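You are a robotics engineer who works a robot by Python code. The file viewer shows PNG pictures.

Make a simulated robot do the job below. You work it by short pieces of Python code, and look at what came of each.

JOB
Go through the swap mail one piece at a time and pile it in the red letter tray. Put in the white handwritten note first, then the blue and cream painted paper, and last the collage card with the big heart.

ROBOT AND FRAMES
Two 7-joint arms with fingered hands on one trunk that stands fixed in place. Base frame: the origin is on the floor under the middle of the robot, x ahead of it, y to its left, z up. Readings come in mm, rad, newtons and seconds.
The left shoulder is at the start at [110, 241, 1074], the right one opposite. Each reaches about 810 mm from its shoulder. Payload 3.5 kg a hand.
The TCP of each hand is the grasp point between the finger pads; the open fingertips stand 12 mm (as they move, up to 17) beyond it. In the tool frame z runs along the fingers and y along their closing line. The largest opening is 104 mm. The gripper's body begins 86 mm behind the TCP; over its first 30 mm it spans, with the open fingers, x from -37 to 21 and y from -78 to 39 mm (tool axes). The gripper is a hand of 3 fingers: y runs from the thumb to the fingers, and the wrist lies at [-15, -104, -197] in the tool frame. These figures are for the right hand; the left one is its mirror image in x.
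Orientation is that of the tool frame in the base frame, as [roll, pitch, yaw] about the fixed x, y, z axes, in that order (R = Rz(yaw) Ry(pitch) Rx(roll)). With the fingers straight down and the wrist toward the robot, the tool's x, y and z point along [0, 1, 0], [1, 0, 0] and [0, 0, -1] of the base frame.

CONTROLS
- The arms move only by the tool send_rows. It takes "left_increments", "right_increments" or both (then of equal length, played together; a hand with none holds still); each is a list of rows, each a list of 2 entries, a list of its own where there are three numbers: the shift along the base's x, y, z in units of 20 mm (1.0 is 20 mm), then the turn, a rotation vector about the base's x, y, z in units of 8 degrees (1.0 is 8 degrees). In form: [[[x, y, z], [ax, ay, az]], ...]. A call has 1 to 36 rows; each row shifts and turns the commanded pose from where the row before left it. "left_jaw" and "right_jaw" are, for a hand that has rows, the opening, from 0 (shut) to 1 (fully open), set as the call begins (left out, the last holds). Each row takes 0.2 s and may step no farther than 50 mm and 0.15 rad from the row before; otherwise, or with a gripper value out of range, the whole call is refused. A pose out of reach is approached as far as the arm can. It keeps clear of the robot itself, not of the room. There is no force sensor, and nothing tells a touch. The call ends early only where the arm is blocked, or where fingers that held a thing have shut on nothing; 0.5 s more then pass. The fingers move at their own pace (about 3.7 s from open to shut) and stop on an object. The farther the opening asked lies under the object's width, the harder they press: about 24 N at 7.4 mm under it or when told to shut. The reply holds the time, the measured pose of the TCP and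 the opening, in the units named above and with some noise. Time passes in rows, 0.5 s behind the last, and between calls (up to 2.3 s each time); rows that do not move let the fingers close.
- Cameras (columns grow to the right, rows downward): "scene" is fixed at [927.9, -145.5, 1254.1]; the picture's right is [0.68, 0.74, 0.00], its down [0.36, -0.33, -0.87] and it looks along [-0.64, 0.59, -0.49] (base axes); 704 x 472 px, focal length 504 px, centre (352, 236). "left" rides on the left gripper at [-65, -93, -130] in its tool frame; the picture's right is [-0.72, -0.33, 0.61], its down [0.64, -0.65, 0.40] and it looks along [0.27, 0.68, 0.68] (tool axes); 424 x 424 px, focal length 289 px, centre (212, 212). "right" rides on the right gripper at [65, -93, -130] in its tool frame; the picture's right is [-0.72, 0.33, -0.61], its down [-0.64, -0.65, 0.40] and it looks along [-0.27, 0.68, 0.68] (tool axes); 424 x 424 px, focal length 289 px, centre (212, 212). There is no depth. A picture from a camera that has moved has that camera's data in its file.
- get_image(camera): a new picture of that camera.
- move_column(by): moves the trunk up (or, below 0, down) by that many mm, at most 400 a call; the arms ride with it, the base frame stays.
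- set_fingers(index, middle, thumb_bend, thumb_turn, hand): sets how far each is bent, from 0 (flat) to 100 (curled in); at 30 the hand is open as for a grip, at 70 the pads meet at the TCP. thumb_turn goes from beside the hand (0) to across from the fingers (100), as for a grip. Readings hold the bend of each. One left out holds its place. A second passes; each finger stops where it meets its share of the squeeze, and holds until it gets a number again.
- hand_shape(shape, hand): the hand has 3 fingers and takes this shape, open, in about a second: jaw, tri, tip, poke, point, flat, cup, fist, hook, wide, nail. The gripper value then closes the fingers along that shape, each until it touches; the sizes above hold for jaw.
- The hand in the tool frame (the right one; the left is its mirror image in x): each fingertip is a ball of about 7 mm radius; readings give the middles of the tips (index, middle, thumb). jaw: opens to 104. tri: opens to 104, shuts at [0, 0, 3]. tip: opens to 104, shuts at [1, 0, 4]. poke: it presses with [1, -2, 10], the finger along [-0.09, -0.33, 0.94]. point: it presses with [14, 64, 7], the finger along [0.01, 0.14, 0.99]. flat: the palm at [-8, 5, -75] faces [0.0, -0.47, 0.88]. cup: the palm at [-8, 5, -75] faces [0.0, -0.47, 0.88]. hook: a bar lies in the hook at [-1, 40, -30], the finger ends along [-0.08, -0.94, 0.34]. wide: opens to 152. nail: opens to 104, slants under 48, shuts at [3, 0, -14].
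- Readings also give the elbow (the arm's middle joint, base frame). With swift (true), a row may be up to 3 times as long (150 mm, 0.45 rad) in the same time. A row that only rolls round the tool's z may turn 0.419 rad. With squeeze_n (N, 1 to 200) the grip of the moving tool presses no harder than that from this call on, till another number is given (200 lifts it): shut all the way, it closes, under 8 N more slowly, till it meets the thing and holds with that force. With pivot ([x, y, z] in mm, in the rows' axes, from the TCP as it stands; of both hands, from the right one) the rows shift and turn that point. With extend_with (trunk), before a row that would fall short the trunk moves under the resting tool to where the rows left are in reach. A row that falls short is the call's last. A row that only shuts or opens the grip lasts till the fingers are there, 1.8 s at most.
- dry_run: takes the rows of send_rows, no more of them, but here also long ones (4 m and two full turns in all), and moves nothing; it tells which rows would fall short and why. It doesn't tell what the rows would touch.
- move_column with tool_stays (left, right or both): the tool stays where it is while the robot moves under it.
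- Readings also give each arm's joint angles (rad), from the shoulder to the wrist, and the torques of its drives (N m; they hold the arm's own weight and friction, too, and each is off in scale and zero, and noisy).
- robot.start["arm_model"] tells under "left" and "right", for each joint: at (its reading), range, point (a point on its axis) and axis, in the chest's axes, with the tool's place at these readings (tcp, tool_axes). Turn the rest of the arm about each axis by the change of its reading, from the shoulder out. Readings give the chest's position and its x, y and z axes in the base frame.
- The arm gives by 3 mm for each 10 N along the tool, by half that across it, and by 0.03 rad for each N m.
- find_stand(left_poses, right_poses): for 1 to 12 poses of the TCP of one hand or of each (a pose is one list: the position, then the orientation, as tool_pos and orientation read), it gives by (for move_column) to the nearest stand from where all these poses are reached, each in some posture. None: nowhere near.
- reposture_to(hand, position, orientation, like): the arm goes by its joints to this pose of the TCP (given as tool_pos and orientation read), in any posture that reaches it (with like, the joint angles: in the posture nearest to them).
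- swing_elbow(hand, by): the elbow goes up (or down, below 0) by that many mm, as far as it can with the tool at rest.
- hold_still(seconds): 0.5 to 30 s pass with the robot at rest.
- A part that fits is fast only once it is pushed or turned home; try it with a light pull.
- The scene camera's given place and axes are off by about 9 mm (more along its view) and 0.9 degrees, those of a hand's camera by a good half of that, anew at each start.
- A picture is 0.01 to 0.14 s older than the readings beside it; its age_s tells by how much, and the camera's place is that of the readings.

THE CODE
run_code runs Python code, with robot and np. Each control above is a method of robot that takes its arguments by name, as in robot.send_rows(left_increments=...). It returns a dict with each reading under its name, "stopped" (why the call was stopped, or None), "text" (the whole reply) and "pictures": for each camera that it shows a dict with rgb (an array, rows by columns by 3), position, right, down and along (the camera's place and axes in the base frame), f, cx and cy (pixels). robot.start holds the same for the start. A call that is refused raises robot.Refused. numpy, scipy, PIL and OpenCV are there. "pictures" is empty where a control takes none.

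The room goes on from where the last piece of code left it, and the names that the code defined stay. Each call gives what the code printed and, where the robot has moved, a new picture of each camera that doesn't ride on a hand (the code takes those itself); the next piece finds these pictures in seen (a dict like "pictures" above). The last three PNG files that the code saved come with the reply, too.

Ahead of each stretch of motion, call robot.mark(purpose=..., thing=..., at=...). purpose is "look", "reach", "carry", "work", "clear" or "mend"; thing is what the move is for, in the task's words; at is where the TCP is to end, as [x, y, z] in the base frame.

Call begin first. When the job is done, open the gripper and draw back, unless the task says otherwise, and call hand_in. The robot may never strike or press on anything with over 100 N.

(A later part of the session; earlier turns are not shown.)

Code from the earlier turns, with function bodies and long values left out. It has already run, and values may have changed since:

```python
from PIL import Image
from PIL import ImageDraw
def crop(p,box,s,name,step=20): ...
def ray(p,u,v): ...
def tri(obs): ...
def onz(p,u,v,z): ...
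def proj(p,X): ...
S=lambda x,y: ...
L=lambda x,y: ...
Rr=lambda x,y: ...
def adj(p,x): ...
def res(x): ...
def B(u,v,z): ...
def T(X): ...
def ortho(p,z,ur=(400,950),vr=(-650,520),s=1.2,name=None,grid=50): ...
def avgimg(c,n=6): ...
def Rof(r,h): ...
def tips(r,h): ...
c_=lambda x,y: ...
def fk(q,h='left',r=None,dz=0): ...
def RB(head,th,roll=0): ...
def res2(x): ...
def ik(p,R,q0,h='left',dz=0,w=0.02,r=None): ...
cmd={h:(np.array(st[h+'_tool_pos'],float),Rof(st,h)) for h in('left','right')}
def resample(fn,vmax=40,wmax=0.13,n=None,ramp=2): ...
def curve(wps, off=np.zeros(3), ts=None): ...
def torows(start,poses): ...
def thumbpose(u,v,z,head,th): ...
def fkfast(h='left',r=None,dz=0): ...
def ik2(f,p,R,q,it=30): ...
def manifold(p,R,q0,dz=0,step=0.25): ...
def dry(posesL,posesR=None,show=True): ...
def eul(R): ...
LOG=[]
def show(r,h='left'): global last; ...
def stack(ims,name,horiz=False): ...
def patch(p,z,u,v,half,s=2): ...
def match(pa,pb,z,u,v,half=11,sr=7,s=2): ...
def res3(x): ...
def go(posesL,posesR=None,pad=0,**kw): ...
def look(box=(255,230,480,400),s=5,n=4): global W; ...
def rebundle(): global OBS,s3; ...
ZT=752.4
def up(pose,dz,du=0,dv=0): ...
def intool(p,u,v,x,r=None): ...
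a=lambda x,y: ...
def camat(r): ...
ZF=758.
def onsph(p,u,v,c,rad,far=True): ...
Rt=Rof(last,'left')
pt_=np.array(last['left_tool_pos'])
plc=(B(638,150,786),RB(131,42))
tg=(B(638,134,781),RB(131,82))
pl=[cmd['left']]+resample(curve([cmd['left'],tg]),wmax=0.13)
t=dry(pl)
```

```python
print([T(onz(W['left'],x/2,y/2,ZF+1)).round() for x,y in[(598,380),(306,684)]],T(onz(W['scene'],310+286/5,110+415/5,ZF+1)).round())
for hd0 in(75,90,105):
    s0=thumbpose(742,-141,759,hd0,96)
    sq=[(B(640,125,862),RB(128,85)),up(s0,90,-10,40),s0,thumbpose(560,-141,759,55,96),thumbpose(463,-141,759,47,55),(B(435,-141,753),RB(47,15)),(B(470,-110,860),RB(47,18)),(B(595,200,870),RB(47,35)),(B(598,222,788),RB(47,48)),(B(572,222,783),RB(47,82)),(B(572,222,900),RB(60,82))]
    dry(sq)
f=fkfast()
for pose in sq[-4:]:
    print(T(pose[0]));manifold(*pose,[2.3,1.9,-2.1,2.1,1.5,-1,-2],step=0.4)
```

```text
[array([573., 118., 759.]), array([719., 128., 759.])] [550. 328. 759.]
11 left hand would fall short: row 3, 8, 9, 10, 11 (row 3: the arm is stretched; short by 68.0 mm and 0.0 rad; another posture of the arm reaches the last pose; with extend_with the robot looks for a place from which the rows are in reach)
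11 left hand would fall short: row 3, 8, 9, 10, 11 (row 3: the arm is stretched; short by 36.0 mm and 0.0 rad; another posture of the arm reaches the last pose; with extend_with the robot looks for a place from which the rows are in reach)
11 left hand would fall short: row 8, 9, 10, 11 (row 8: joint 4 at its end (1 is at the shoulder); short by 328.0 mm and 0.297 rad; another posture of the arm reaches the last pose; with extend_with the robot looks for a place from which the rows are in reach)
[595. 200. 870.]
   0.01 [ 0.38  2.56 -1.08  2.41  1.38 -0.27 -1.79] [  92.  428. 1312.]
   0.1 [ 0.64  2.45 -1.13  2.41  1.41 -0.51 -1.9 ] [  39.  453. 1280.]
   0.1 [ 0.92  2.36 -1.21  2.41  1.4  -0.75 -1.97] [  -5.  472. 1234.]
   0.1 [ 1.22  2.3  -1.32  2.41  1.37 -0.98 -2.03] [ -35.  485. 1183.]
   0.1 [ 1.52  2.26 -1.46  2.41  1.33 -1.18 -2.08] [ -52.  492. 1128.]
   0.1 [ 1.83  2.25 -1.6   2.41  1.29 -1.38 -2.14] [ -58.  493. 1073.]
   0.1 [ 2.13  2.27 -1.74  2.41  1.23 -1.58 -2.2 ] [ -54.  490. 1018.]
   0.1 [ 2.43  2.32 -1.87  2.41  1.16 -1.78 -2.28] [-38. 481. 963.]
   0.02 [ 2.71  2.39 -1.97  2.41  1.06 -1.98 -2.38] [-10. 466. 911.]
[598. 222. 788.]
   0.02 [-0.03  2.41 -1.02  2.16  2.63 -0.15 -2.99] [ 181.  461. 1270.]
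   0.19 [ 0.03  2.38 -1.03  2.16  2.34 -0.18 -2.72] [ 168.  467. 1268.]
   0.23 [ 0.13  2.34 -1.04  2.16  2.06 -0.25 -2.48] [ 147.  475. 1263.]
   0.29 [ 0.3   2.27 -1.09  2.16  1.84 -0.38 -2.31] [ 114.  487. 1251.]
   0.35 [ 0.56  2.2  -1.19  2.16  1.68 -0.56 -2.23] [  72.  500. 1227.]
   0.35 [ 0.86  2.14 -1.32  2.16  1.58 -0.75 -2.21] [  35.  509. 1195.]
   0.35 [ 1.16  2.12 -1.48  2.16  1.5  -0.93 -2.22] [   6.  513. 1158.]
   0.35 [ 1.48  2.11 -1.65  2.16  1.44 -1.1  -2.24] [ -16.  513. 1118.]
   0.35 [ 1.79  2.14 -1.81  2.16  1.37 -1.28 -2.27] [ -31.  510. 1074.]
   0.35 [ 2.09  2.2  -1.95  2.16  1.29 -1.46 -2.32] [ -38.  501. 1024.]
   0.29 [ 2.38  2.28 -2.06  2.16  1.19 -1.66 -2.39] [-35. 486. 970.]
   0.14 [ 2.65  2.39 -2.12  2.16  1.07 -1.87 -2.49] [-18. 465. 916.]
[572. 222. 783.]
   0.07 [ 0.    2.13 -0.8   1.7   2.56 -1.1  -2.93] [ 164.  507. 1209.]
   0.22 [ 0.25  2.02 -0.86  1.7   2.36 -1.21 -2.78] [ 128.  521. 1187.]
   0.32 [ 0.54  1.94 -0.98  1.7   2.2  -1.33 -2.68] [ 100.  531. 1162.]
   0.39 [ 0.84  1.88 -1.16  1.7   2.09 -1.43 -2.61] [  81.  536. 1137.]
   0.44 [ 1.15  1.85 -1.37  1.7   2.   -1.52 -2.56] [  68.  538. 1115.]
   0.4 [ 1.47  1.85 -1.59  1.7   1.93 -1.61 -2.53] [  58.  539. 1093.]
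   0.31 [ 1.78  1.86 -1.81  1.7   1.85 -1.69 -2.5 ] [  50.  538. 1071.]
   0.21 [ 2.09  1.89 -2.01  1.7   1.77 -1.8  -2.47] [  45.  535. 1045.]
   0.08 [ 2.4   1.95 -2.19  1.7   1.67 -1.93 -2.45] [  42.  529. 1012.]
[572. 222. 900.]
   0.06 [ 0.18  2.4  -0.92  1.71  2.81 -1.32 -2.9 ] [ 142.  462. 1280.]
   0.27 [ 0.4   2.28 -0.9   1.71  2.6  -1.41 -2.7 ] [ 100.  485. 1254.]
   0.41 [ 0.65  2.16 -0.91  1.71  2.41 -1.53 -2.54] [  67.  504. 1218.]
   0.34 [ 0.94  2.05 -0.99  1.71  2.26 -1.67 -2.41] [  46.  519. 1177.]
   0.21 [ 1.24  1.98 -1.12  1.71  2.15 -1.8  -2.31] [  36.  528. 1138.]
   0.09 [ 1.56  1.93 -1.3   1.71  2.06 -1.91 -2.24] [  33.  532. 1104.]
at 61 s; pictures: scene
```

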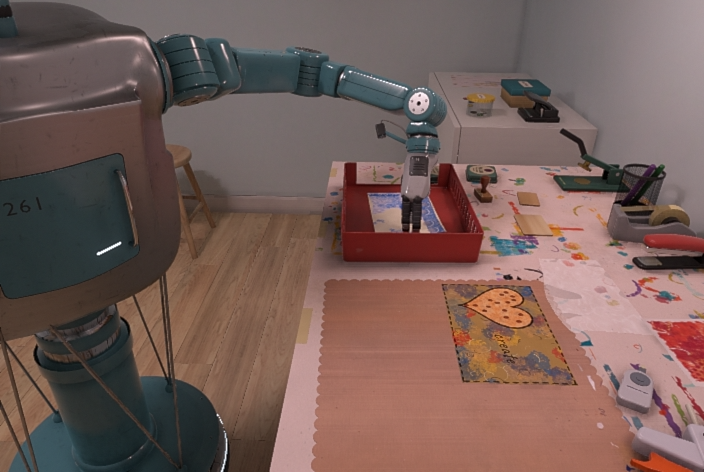

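```python
s0=thumbpose(740,-141,759,108,96)
pre=[(B(640,125,862),RB(128,85)),up(s0,90,-10,40),s0,thumbpose(560,-141,759,65,96),thumbpose(463,-141,759,55,55),(B(435,-141,753),RB(55,15))]
for mids in([(B(540,-130,850),RB(62,20)),(B(630,40,872),RB(70,32)),(B(615,200,850),RB(60,42))],[(B(540,-130,850),RB(57,22)),(B(640,40,880),RB(57,38)),(B(615,215,850),RB(57,44))]):
    sq=pre+resample(curve([pre[-1]]+mids+[(B(598,228,790),RB(57,48))]),vmax=36)+[(B(572,222,785),RB(57,82)),(B(580,222,900),RB(60,82))]
    dry(sq)
    q=np.array([1.72,.24,-2.1,2.05,1.04,-1.79,-.23])
    for pose in sq[5:]:
        q,e=ik2(f,*pose,q);print(q.round(2),end='\n' if 0 else ' ')
    print()
```

```text
27 every row is in reach
[ 1.72  0.29 -2.13  2.15  1.01 -1.8  -0.19] [ 1.75  0.31 -2.12  2.15  1.03 -1.79 -0.21] [ 1.8   0.36 -2.09  2.15  1.06 -1.78 -0.27] [ 1.87  0.43 -2.05  2.15  1.12 -1.76 -0.35] [ 1.94  0.52 -2.03  2.15  1.16 -1.74 -0.44] [ 2.    0.62 -2.01  2.15  1.2  -1.72 -0.53] [ 2.04  0.75 -2.01  2.17  1.21 -1.69 -0.61] [ 2.08  0.88 -2.02  2.2   1.22 -1.67 -0.69] [ 2.12  1.02 -2.03  2.22  1.22 -1.65 -0.78] [ 2.15  1.15 -2.04  2.23  1.23 -1.64 -0.88] [ 2.19  1.29 -2.04  2.23  1.23 -1.64 -1.  ] [ 2.23  1.42 -2.04  2.22  1.24 -1.64 -1.13] [ 2.26  1.57 -2.03  2.23  1.24 -1.65 -1.28] [ 2.28  1.72 -2.01  2.24  1.23 -1.66 -1.44] [ 2.29  1.86 -1.97  2.25  1.22 -1.68 -1.62] [ 2.29  2.   -1.93  2.25  1.23 -1.69 -1.81] [ 2.27  2.12 -1.89  2.23  1.26 -1.69 -1.99] [ 2.25  2.19 -1.93  2.2   1.26 -1.64 -2.1 ] [ 2.24  2.21 -1.98  2.17  1.25 -1.59 -2.15] [ 2.23  2.21 -2.01  2.15  1.24 -1.57 -2.17] [ 2.25  1.94 -2.09  1.68  1.77 -1.83 -2.33] [ 2.3   1.9  -1.76  1.67  1.88 -2.16 -2.14] 
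27 every row is in reach
[ 1.72  0.29 -2.13  2.15  1.01 -1.8  -0.19] [ 1.75  0.32 -2.12  2.16  1.03 -1.79 -0.22] [ 1.8   0.37 -2.09  2.17  1.06 -1.77 -0.28] [ 1.88  0.45 -2.06  2.17  1.1  -1.74 -0.38] [ 1.96  0.55 -2.03  2.18  1.15 -1.71 -0.49] [ 2.02  0.68 -2.02  2.2   1.18 -1.67 -0.61] [ 2.08  0.83 -2.02  2.23  1.2  -1.63 -0.74] [ 2.13  0.99 -2.03  2.25  1.22 -1.6  -0.88] [ 2.18  1.14 -2.03  2.26  1.25 -1.57 -1.03] [ 2.22  1.29 -2.03  2.24  1.28 -1.57 -1.19] [ 2.26  1.42 -2.03  2.22  1.31 -1.58 -1.36] [ 2.29  1.54 -2.01  2.18  1.34 -1.6  -1.51] [ 2.31  1.67 -2.    2.18  1.33 -1.63 -1.64] [ 2.32  1.79 -1.97  2.19  1.32 -1.67 -1.76] [ 2.33  1.92 -1.93  2.19  1.31 -1.7  -1.88] [ 2.32  2.03 -1.9   2.19  1.29 -1.72 -1.99] [ 2.3   2.14 -1.87  2.19  1.28 -1.72 -2.1 ] [ 2.28  2.21 -1.92  2.18  1.26 -1.67 -2.16] [ 2.27  2.22 -1.98  2.16  1.24 -1.62 -2.17] [ 2.27  2.22 -2.02  2.15  1.23 -1.59 -2.17] [ 2.29  1.95 -2.11  1.68  1.76 -1.85 -2.32] [ 2.33  1.9  -1.78  1.67  1.87 -2.17 -2.13]
at 61 s; pictures: scene
```

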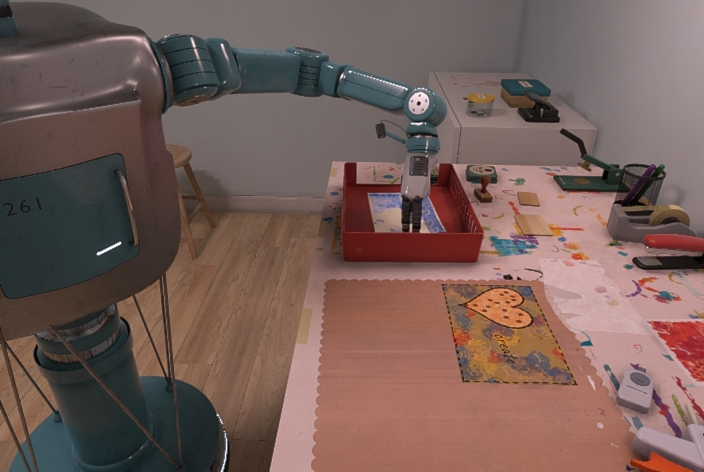

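```python
TH=np.array([0.,-59.5,1.3])
tgt=thumbpose(738,-141,758.8,110,94.5)
robot.mark(purpose='reach',thing='collage card with the big heart',at=tgt[0].round().tolist())
wp=[cmd['left'],(B(640,128,850),RB(129,84)),(B(690,-90,852),RB(116,91)),up(tgt,14)]
pl=resample(curve(wp),vmax=40,wmax=0.13,ramp=2)+[up(tgt,4),tgt]
for p,R in pl:print(T(p+R@[0,70,4]).round(),T(p+R@TH).round())
t=dry(pl)
if 'every row' in t:
    r=go(pl,left_jaw=1);look(box=(330,150,610,420),s=4)
```

```text
[633.  65. 781.] [642. 193. 801.]
[633.  64. 807.] [643. 192. 826.]
[634.  52. 840.] [649. 180. 855.]
[639.  14. 842.] [660. 142. 854.]
[645. -23. 844.] [671. 103. 853.]
[652. -61. 846.] [682.  65. 852.]
[658. -98. 847.] [693.  27. 851.]
[ 664. -135.  848.] [703. -12. 850.]
[ 670. -172.  848.] [714. -51. 847.]
[ 675. -206.  832.] [723. -85. 829.]
[ 679. -233.  808.] [ 731. -115.  803.]
[ 682. -250.  790.] [ 736. -132.  783.]
[ 683. -258.  780.] [ 738. -141.  773.]
[ 683. -258.  770.] [ 738. -141.  763.]
[ 683. -258.  766.] [ 738. -141.  759.]
15 every row is in reach
stopped None t 64.7
 tcp T [ 713.7 -193.7  766.7] err [0.7 1.  1.9] rot err [-0.29 -0.05  0.05] open 97.8 bend [31.0, 30.0, 33.0, 98.0]
 tips tool [[-6.2, 55.9, 3.1], [11.0, 59.4, 3.6], [-0.5, -58.6, 2.2]] T [[684.5, -241.8, 768.3], [698.6, -252.3, 768.1], [737.8, -140.7, 759.6]]
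 q [1.616, 0.702, -1.663, 0.545, 2.442, -1.258, -1.606] tau [15.35, 1.42, 2.39, -0.08, 0.59, -0.11, 0.07] elbow [352.6, 414.7, 1018.4] chest [90.3, -0.6, 1078.7]
["left joints allow a turn about the tool's z of: [0.0, -0.698]"]
at 65 s; pictures: scene, a.png, b.png
```

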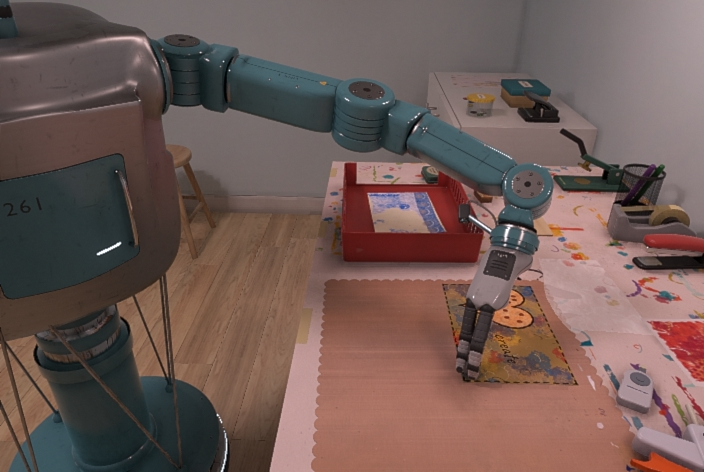

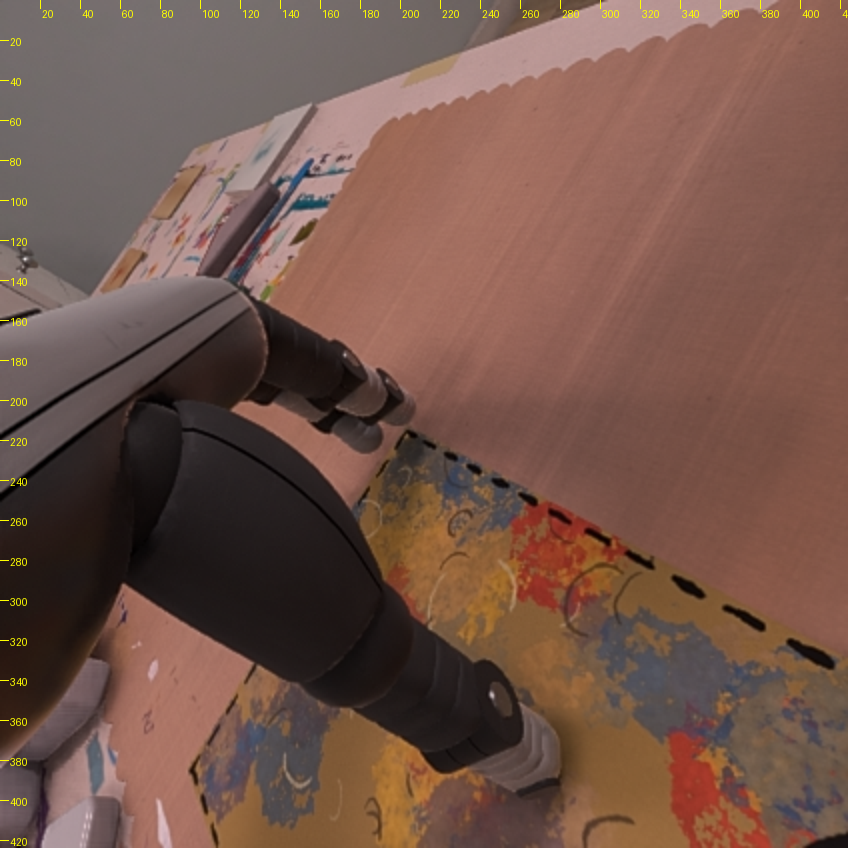

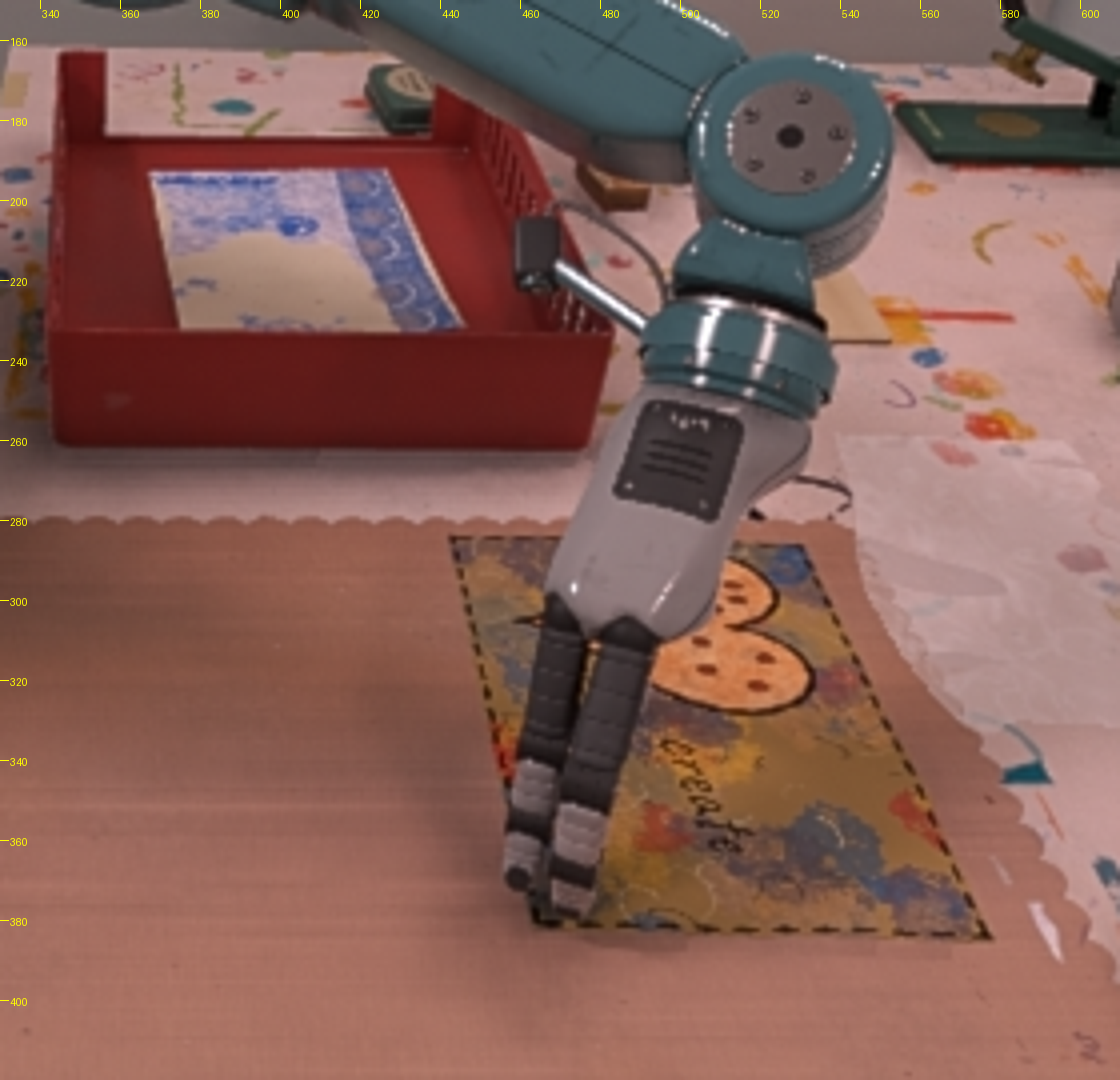

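```python
p1=thumbpose(550,-141,758.6,62,94)
robot.mark(purpose='work',thing='collage card with the big heart (slide it over the table edge)',at=thumbpose(464,-141,758.6,55,55)[0].round().tolist())
pl=resample(curve([cmd['left'],p1],off=TH),n=13,ramp=2)
t=dry(pl)
if 'every row' in t:
    r=go(pl);look(box=(240,200,520,420),s=4)
    ortho(W['scene'],ZT,ur=(420,860),vr=(-350,50),s=2.5,name='c.png')
```

```text
13 every row is in reach
stopped None t 67.6
 tcp T [ 493.3 -158.2  764.2] err [0.  0.1 0.2] rot err [-0.22 -0.08  0.04] open 99.5 bend [31.0, 30.0, 12.0, 98.0]
 tips tool [[-6.2, 55.9, 3.1], [11.0, 59.4, 3.6], [0.0, -60.0, 0.1]] T [[438.0, -168.7, 765.1], [439.7, -186.1, 765.0], [550.6, -140.7, 759.7]]
 q [1.665, 0.969, -1.744, 1.597, 2.224, -1.237, -1.655] tau [13.14, 1.09, 4.92, 1.46, 0.71, -0.11, 0.15] elbow [300.3, 472.5, 1038.3] chest [90.1, -0.5, 1079.4]
["left joints allow a turn about the tool's z of: [1.92, -1.047]"]
at 68 s; pictures: scene, a.png, b.png, c.png
```

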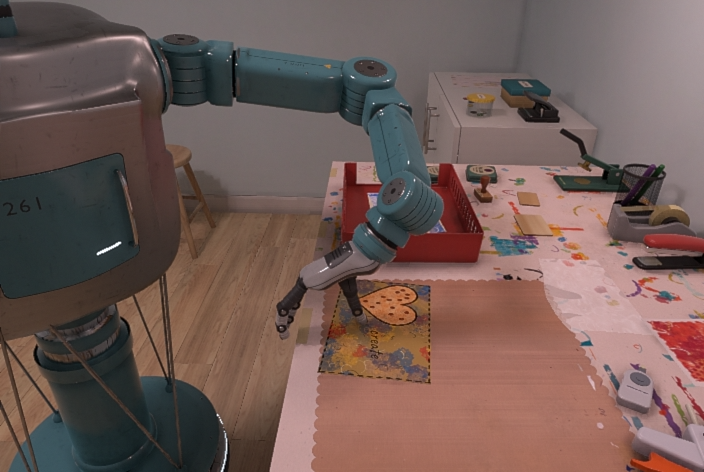

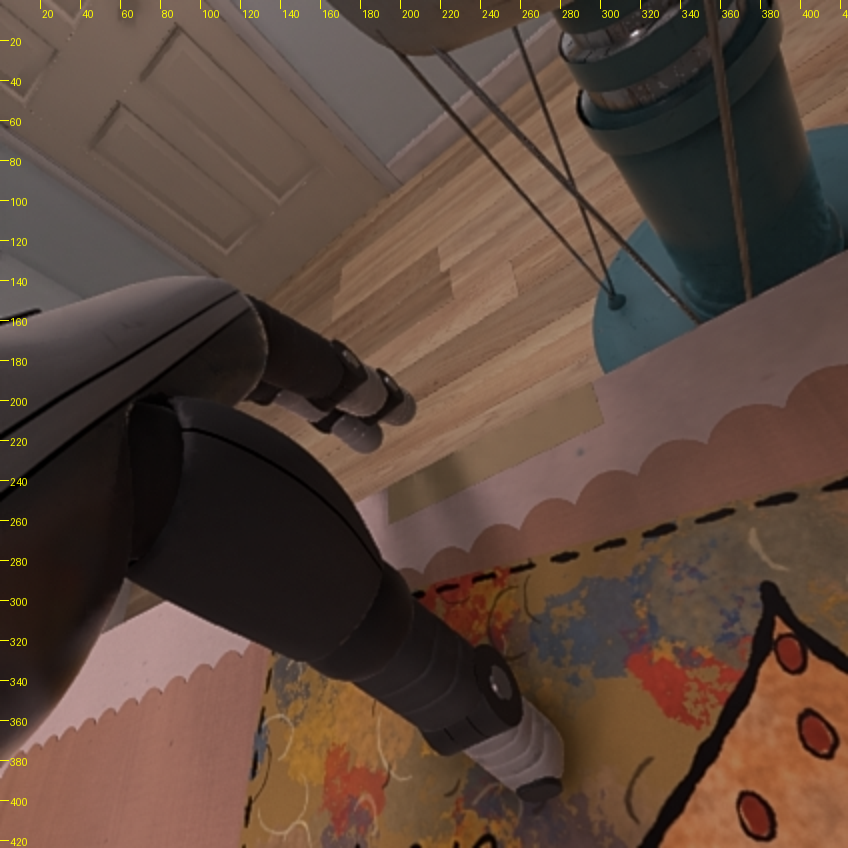

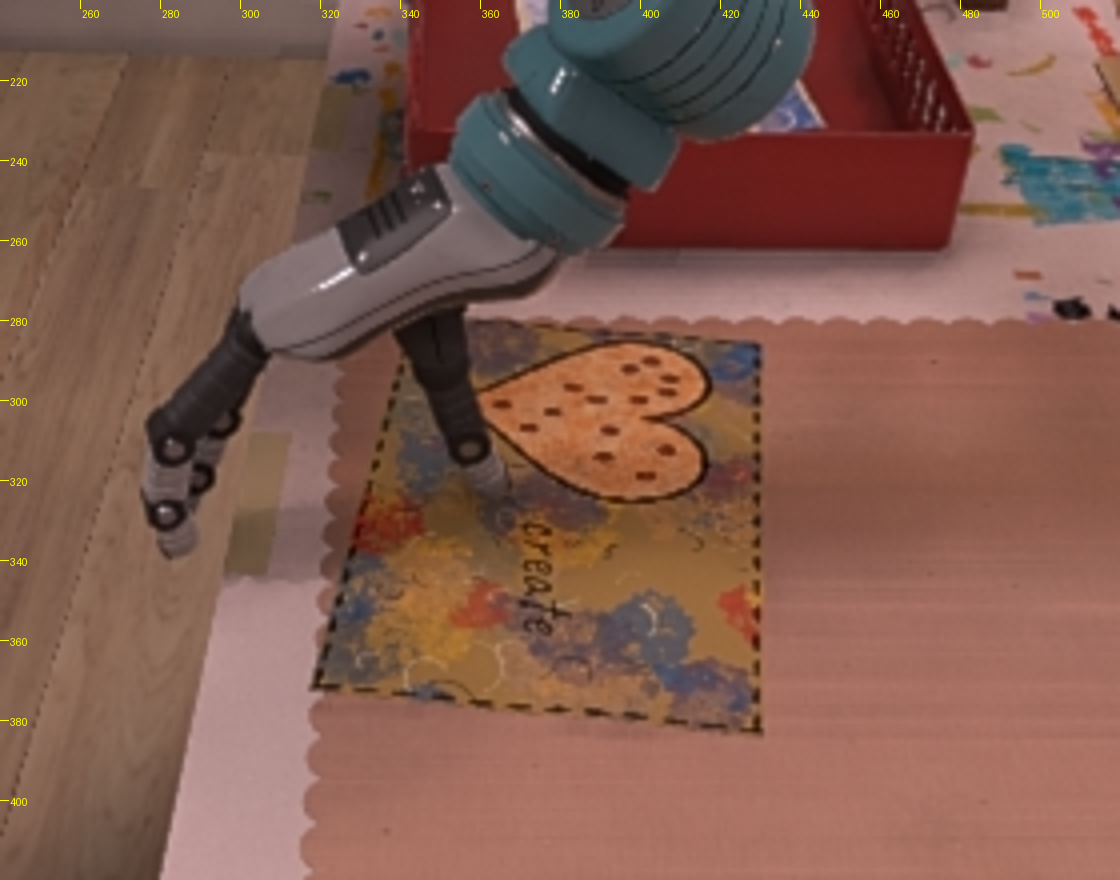

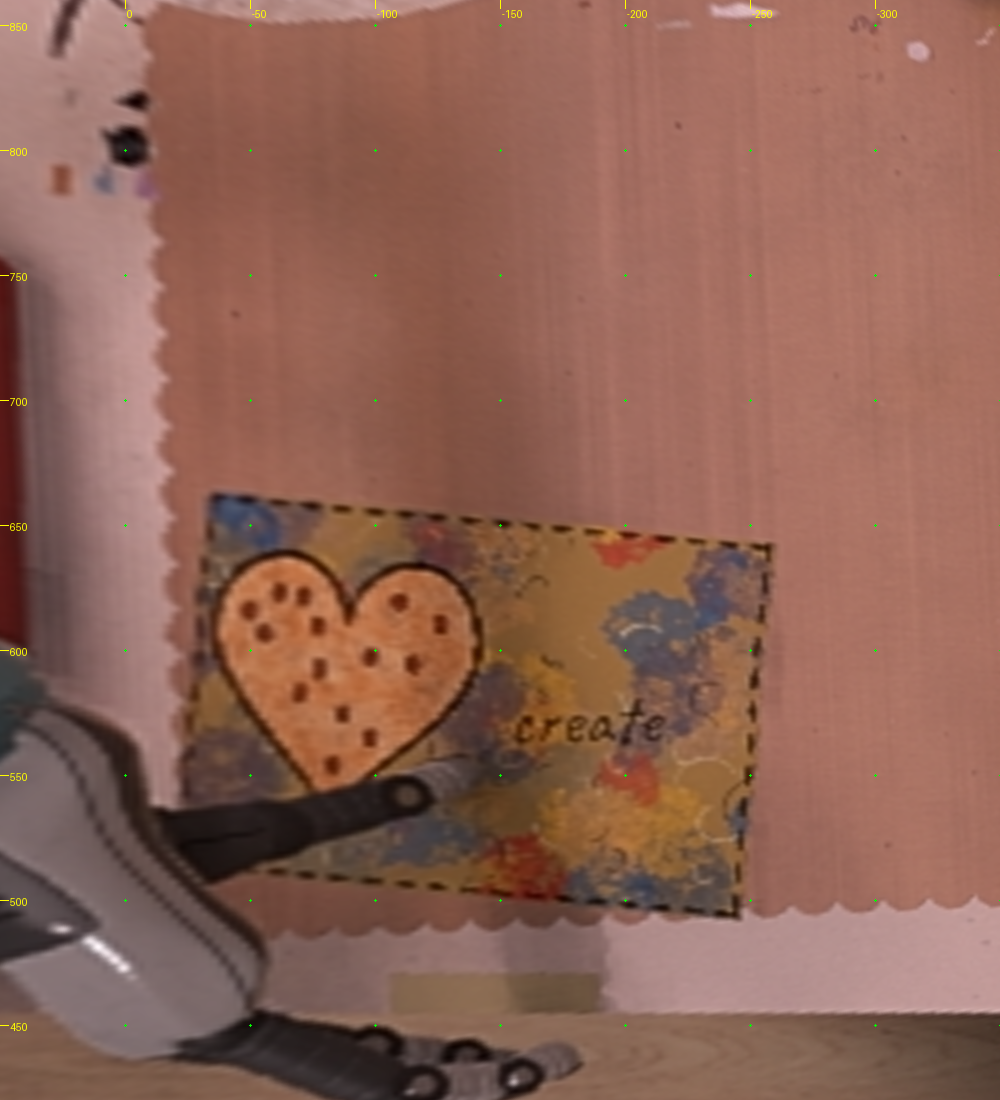

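```python
p1=thumbpose(459,-141,758.6,54,56)
pl=resample(curve([cmd['left'],p1],off=TH),n=9,ramp=2)
for p,R in pl:print(T(p+R@[0,56,4]).round(),end=' ')
t=dry(pl)
if 'every row' in t:
    r=go(pl);look(box=(190,220,450,420),s=4)
    ortho(W['scene'],ZT,ur=(360,660),vr=(-350,50),s=3,name='c.png')
```

```text
[ 435. -174.  760.] [ 426. -173.  753.] [ 413. -170.  742.] [ 402. -168.  731.] [ 391. -165.  721.] [ 382. -162.  711.] [ 373. -159.  701.] [ 368. -157.  695.] [ 366. -156.  692.] 9 every row is in reach
stopped None t 69.8
 tcp T [ 407.9 -147.7  727.1] err [-1.6  1.1  0.7] rot err [ 0.13 -0.23  0.3 ] open 100.0 bend [31.0, 30.0, 11.0, 98.0]
 tips tool [[-6.2, 55.9, 3.1], [11.0, 59.4, 3.6], [0.0, -60.0, 0.1]] T [[363.1, -148.9, 693.1], [363.3, -166.3, 690.7], [456.9, -139.6, 760.8]]
 q [1.81, 0.686, -2.032, 2.182, 1.309, -1.157, -0.654] tau [11.42, 0.33, 4.07, 1.77, 0.22, 0.14, 0.0] elbow [359.9, 413.0, 1059.8] chest [91.5, 0.4, 1078.8]
["left joints allow a turn about the tool's z of: [3.316, -3.491]"]
at 70 s; pictures: scene, a.png, b.png, c.png
```

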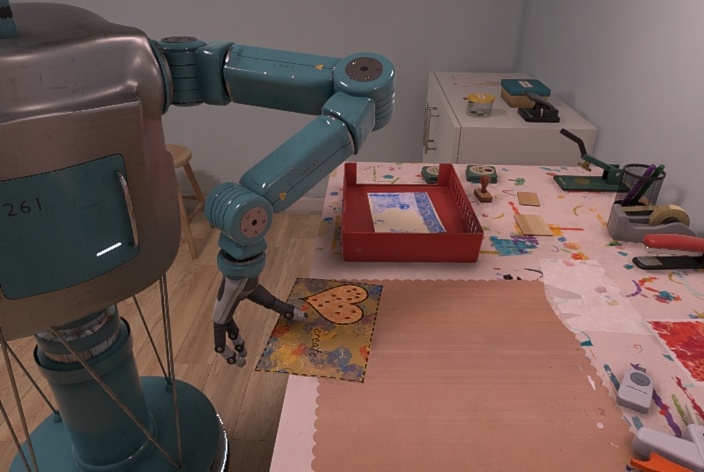

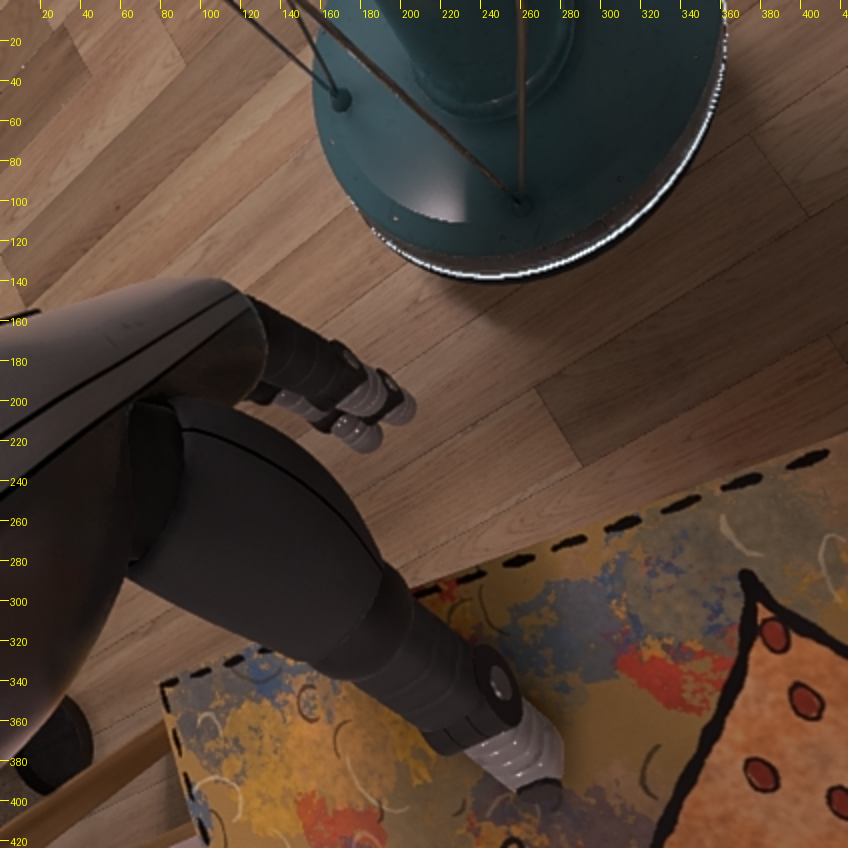

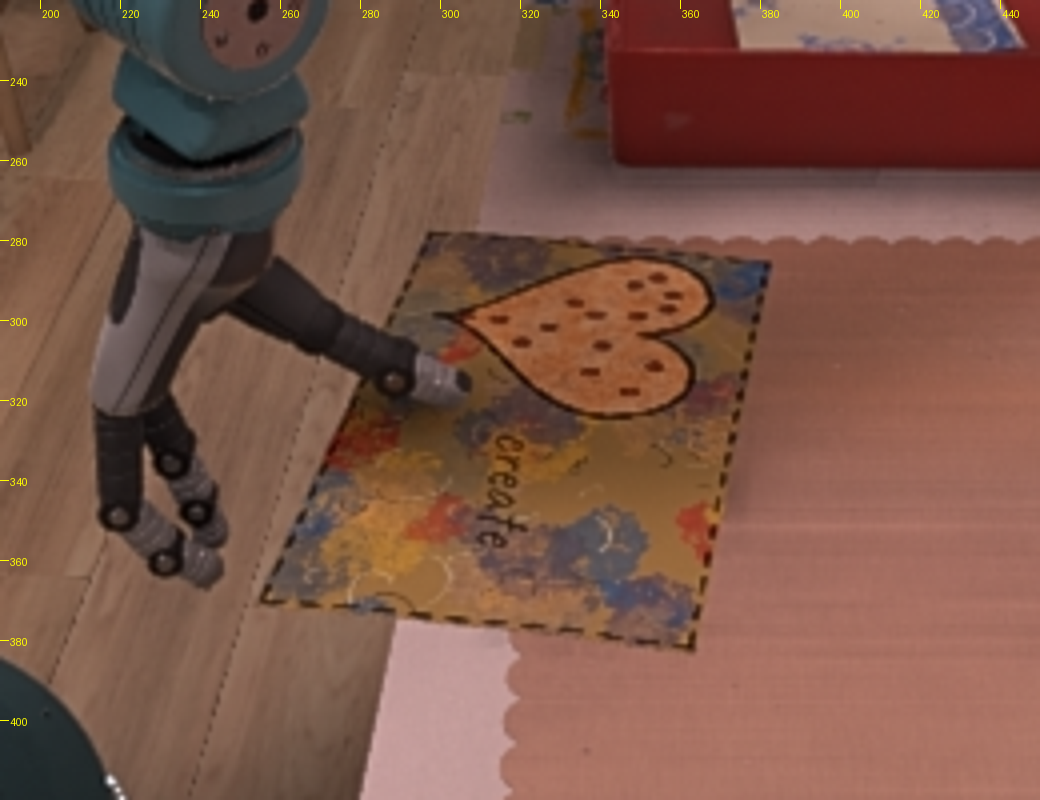

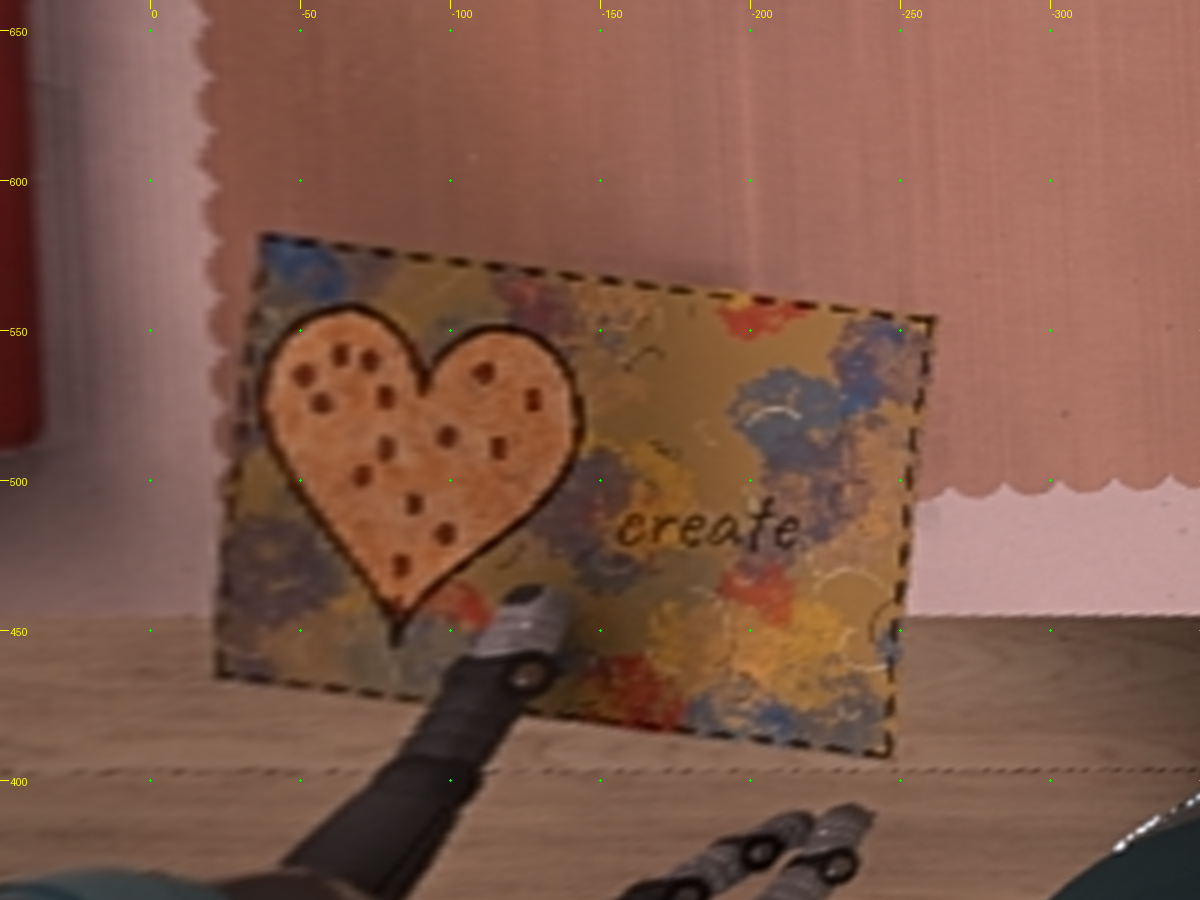

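```python
pin=(B(439,-136,753.5),RB(46,15))
robot.mark(purpose='reach',thing='collage card with the big heart',at=pin[0].round().tolist())
mid=(B(428,-141,751),RB(51,43))
p0=up(cmd['left'],6,1)
pa=[p0]+resample(curve([p0,mid]),n=2,ramp=0);pb=resample(curve([mid,pin]),wmax=0.12,ramp=1)
t=dry(pa+pb+resample(curve([pin,(B(540,-130,850),RB(58,20)),(B(630,40,875),RB(66,32)),(B(612,205,850),RB(57,42)),(B(598,228,790),RB(55,48))]),vmax=36))
if 'every row' in t:
    r=go(pa)
    r=go(pb,left_jaw=0.3,squeeze_n=8);look(box=(170,220,430,420),s=4)
    ortho(W['left'],ZT,ur=(360,660),vr=(-350,50),s=3,name='c.png')
```

```text
28 every row is in reach
stopped None t 70.9
 tcp T [ 428.8 -142.3  751.2] err [ 0.8 -1.3  0.2] rot err [ 0.01 -0.38  0.15] open 99.5 bend [31.0, 30.0, 12.0, 98.0]
 tips tool [[-6.2, 55.9, 3.1], [11.0, 59.4, 3.6], [0.0, -60.0, 0.1]] T [[392.7, -140.1, 708.0], [392.5, -157.5, 705.2], [469.3, -137.7, 795.2]]
 q [1.876, 0.613, -2.07, 2.262, 1.19, -1.337, -0.524] tau [12.13, -0.28, 3.68, 1.71, 0.09, -0.24, 0.06] elbow [371.7, 395.1, 1072.9] chest [91.6, 0.2, 1078.7]
["left joints allow a turn about the tool's z of: [2.618, -0.698]"]
stopped None t 72.6
 tcp T [ 438.7 -136.3  753.2] err [-0.3 -0.3 -0.3] rot err [ 0.23 -0.06 -0.  ] open 34.1 bend [58.0, 58.0, 56.0, 100.0]
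 tips tool [[-6.8, 22.4, 3.4], [10.8, 22.8, 4.1], [0.1, -25.9, 2.4]] T [[436.1, -129.5, 730.7], [437.0, -147.1, 730.1], [447.6, -136.3, 777.6]]
 q [1.81, 0.274, -2.26, 2.262, 0.941, -1.719, -0.192] tau [11.97, 0.29, 3.11, 1.97, 0.09, -0.49, -0.08] elbow [406.6, 301.6, 1051.5] chest [91.4, 0.3, 1079.3]
["left joints allow a turn about the tool's z of: [1.571, -0.873]"]
at 73 s; pictures: scene, a.png, b.png, c.png
```

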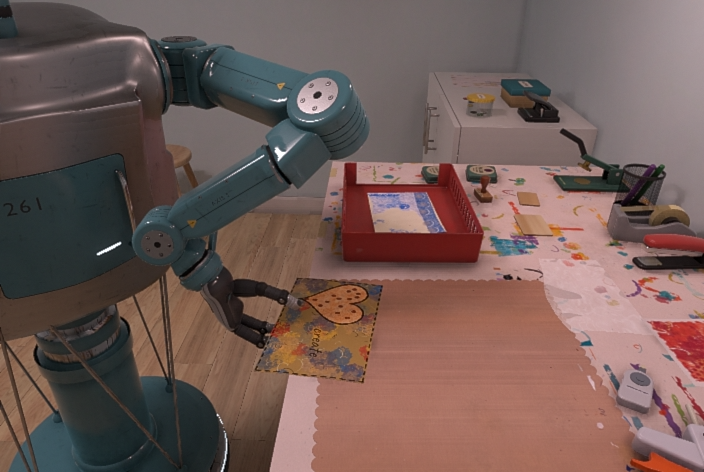

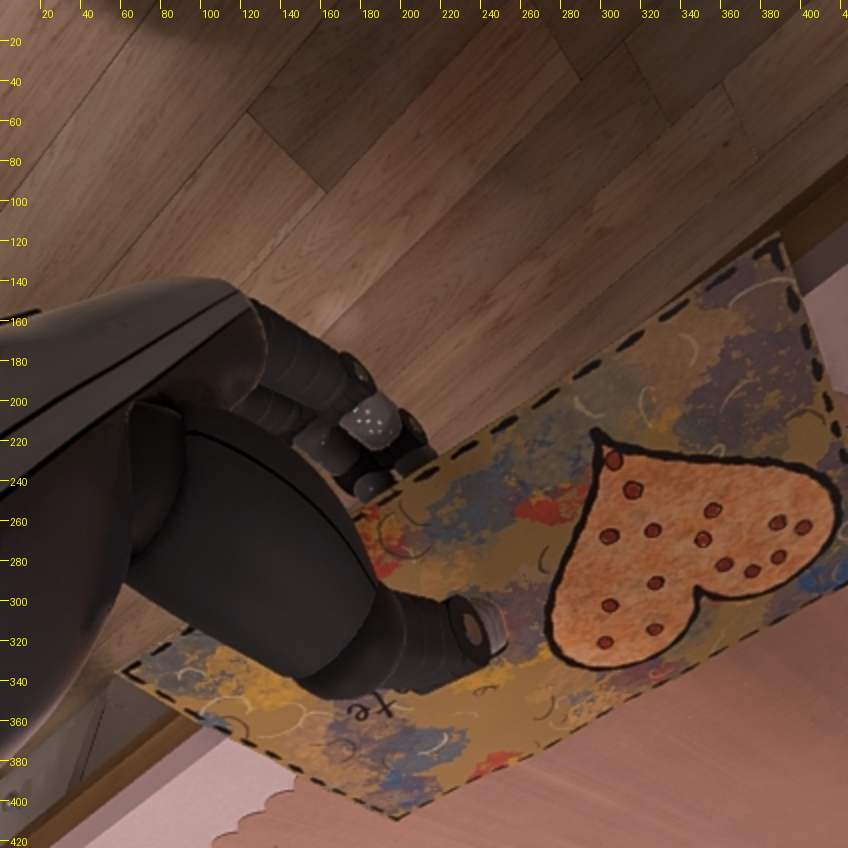

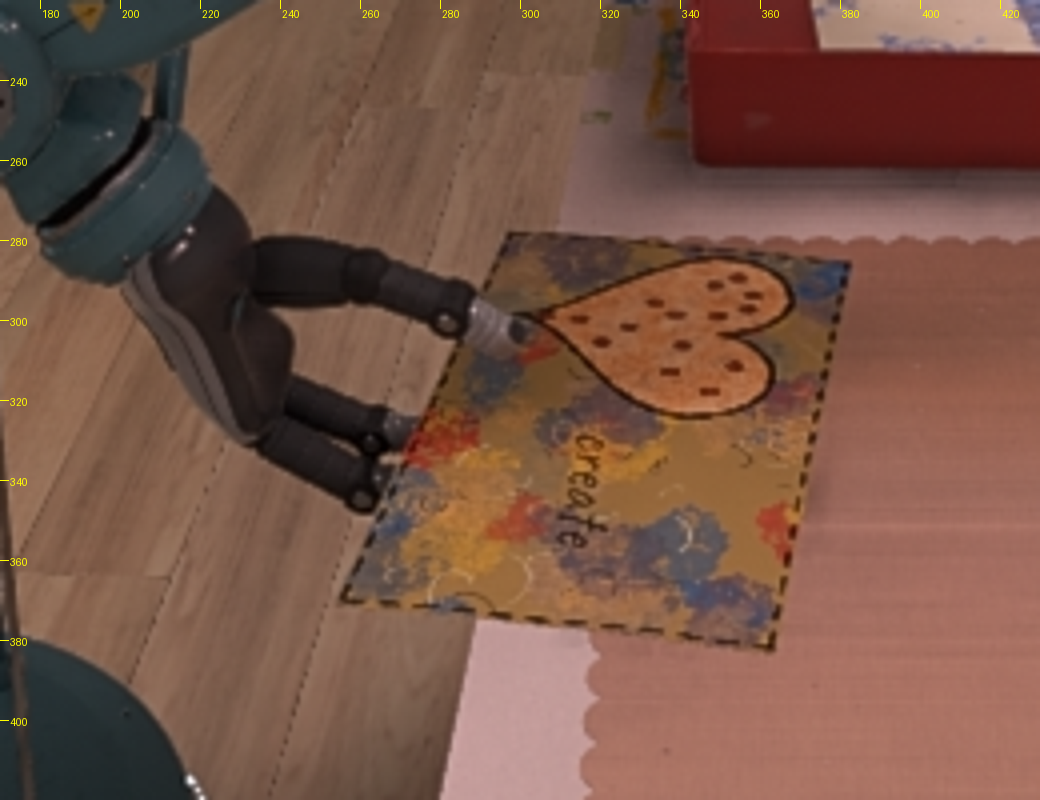

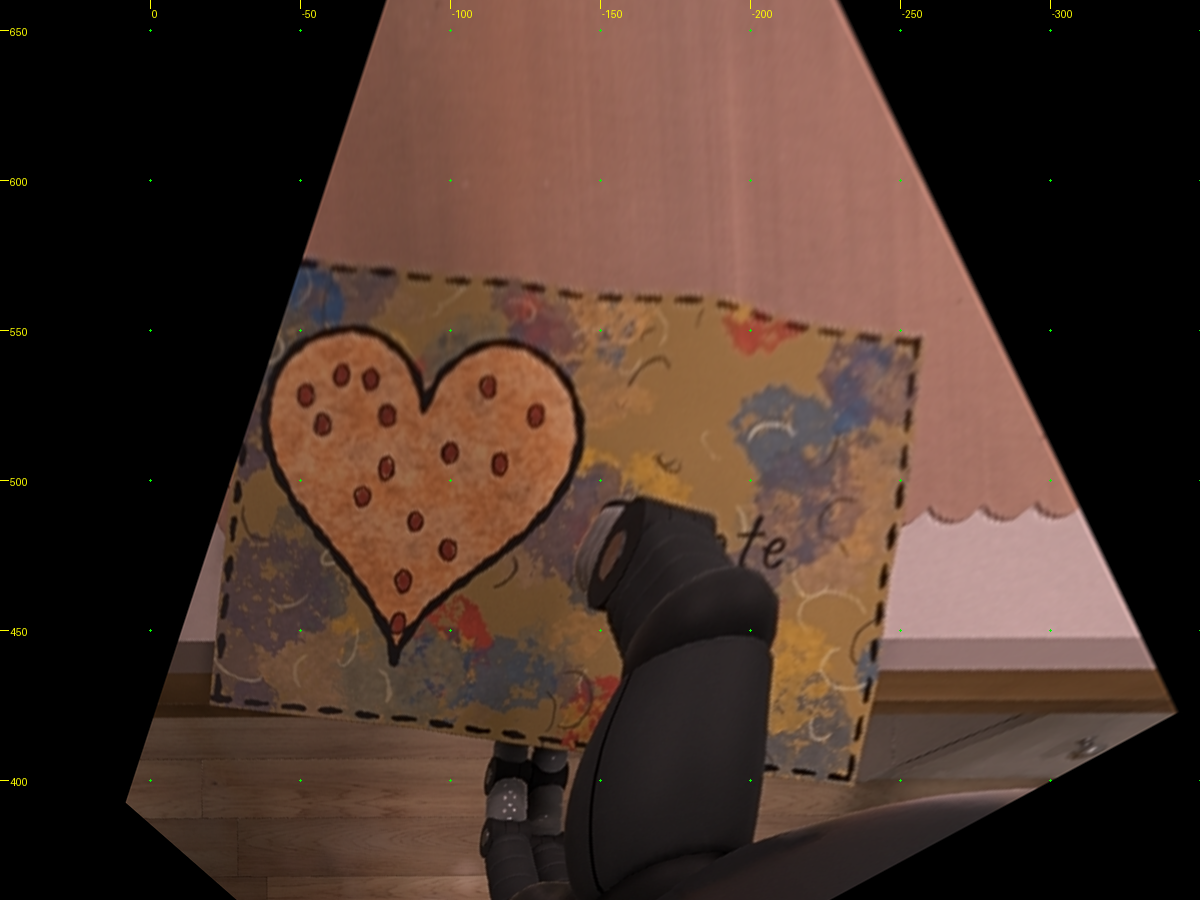

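```python
print((proj(W['scene'],tips(last,'left'))-[170,220])*4,proj(W['left'],tips(last,'left'))*2)
print(T(W['left']['position']),T(camat(last)['position']),W['left']['along'],camat(last)['along'])
print([(i,l['t']) for i,l in enumerate(LOG)])
cb=camat([l for l in LOG if l['t']==47.3][0]);cn=camat(LOG[3])
print('blue',[T(onz(cb,x/2,y/2,ZT)).round(1) for x,y in[(678,430),(848,312),(330,697),(90,845)]])
print('note',[T(onz(cn,x/2,y/2,ZT)).round(1) for x,y in[(650,463),(848,352),(0,835),(280,675),(259,758)]])
im=Image.fromarray(W['scene']['rgb']).crop((240,270,330,360)).resize((1080,1080),Image.BICUBIC);d=ImageDraw.Draw(im)
for q in (proj(W['scene'],tips(last,'left'))-[240,270])*12:d.ellipse([q[0]-55,q[1]-55,q[0]+55,q[1]+55],outline='lime')
im.save('a.png')
im=Image.fromarray(W['left']['rgb']).crop((140,180,300,350)).resize((960,1020),Image.BICUBIC);d=ImageDraw.Draw(im)
for X in tips(last,'left'):
    q=(proj(W['left'],X)-[140,180])*6;rr=6*7.5*289/np.linalg.norm(X-W['left']['position']);d.ellipse([q[0]-rr,q[1]-rr,q[0]+rr,q[1]+rr],outline='lime')
im.save('b.png')
```

```text
[[479.063 431.645]
 [474.609 462.44 ]
 [499.893 347.011]] [[438.881 484.274]
 [400.656 516.783]
 [480.713 631.27 ]]
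[331.535 -74.031 873.758] [331.835 -75.181 873.597] [ 0.526  0.167 -0.834] [ 0.529  0.168 -0.832]
[(0, 4.8), (1, 7.2), (2, 9.5), (3, 15.4), (4, 17.3), (5, 21.9), (6, 23.7), (7, 25.0), (8, 27.1), (9, 28.3), (10, 29.3), (11, 30.9), (12, 39.5), (13, 44.6), (14, 45.7), (15, 47.3), (16, 49.6), (17, 53.0), (18, 56.8), (19, 58.3), (20, 61.2), (21, 64.7), (22, 67.6), (23, 69.8), (24, 70.9), (25, 72.6)]
blue [array([ 447.9, -272.8,  752.4]), array([ 446. , -222.8,  752.4]), array([ 463.4, -415.6,  752.4]), array([ 461.2, -539.2,  752.4])]
note [array([ 445.3, -105.4,  752.4]), array([445. , -47.4, 752.4]), array([ 450.3, -367.7,  752.4]), array([ 447.9, -238.3,  752.4]), array([ 480.3, -274.2,  752.4])]
at 73 s; pictures: a.png, b.png
```

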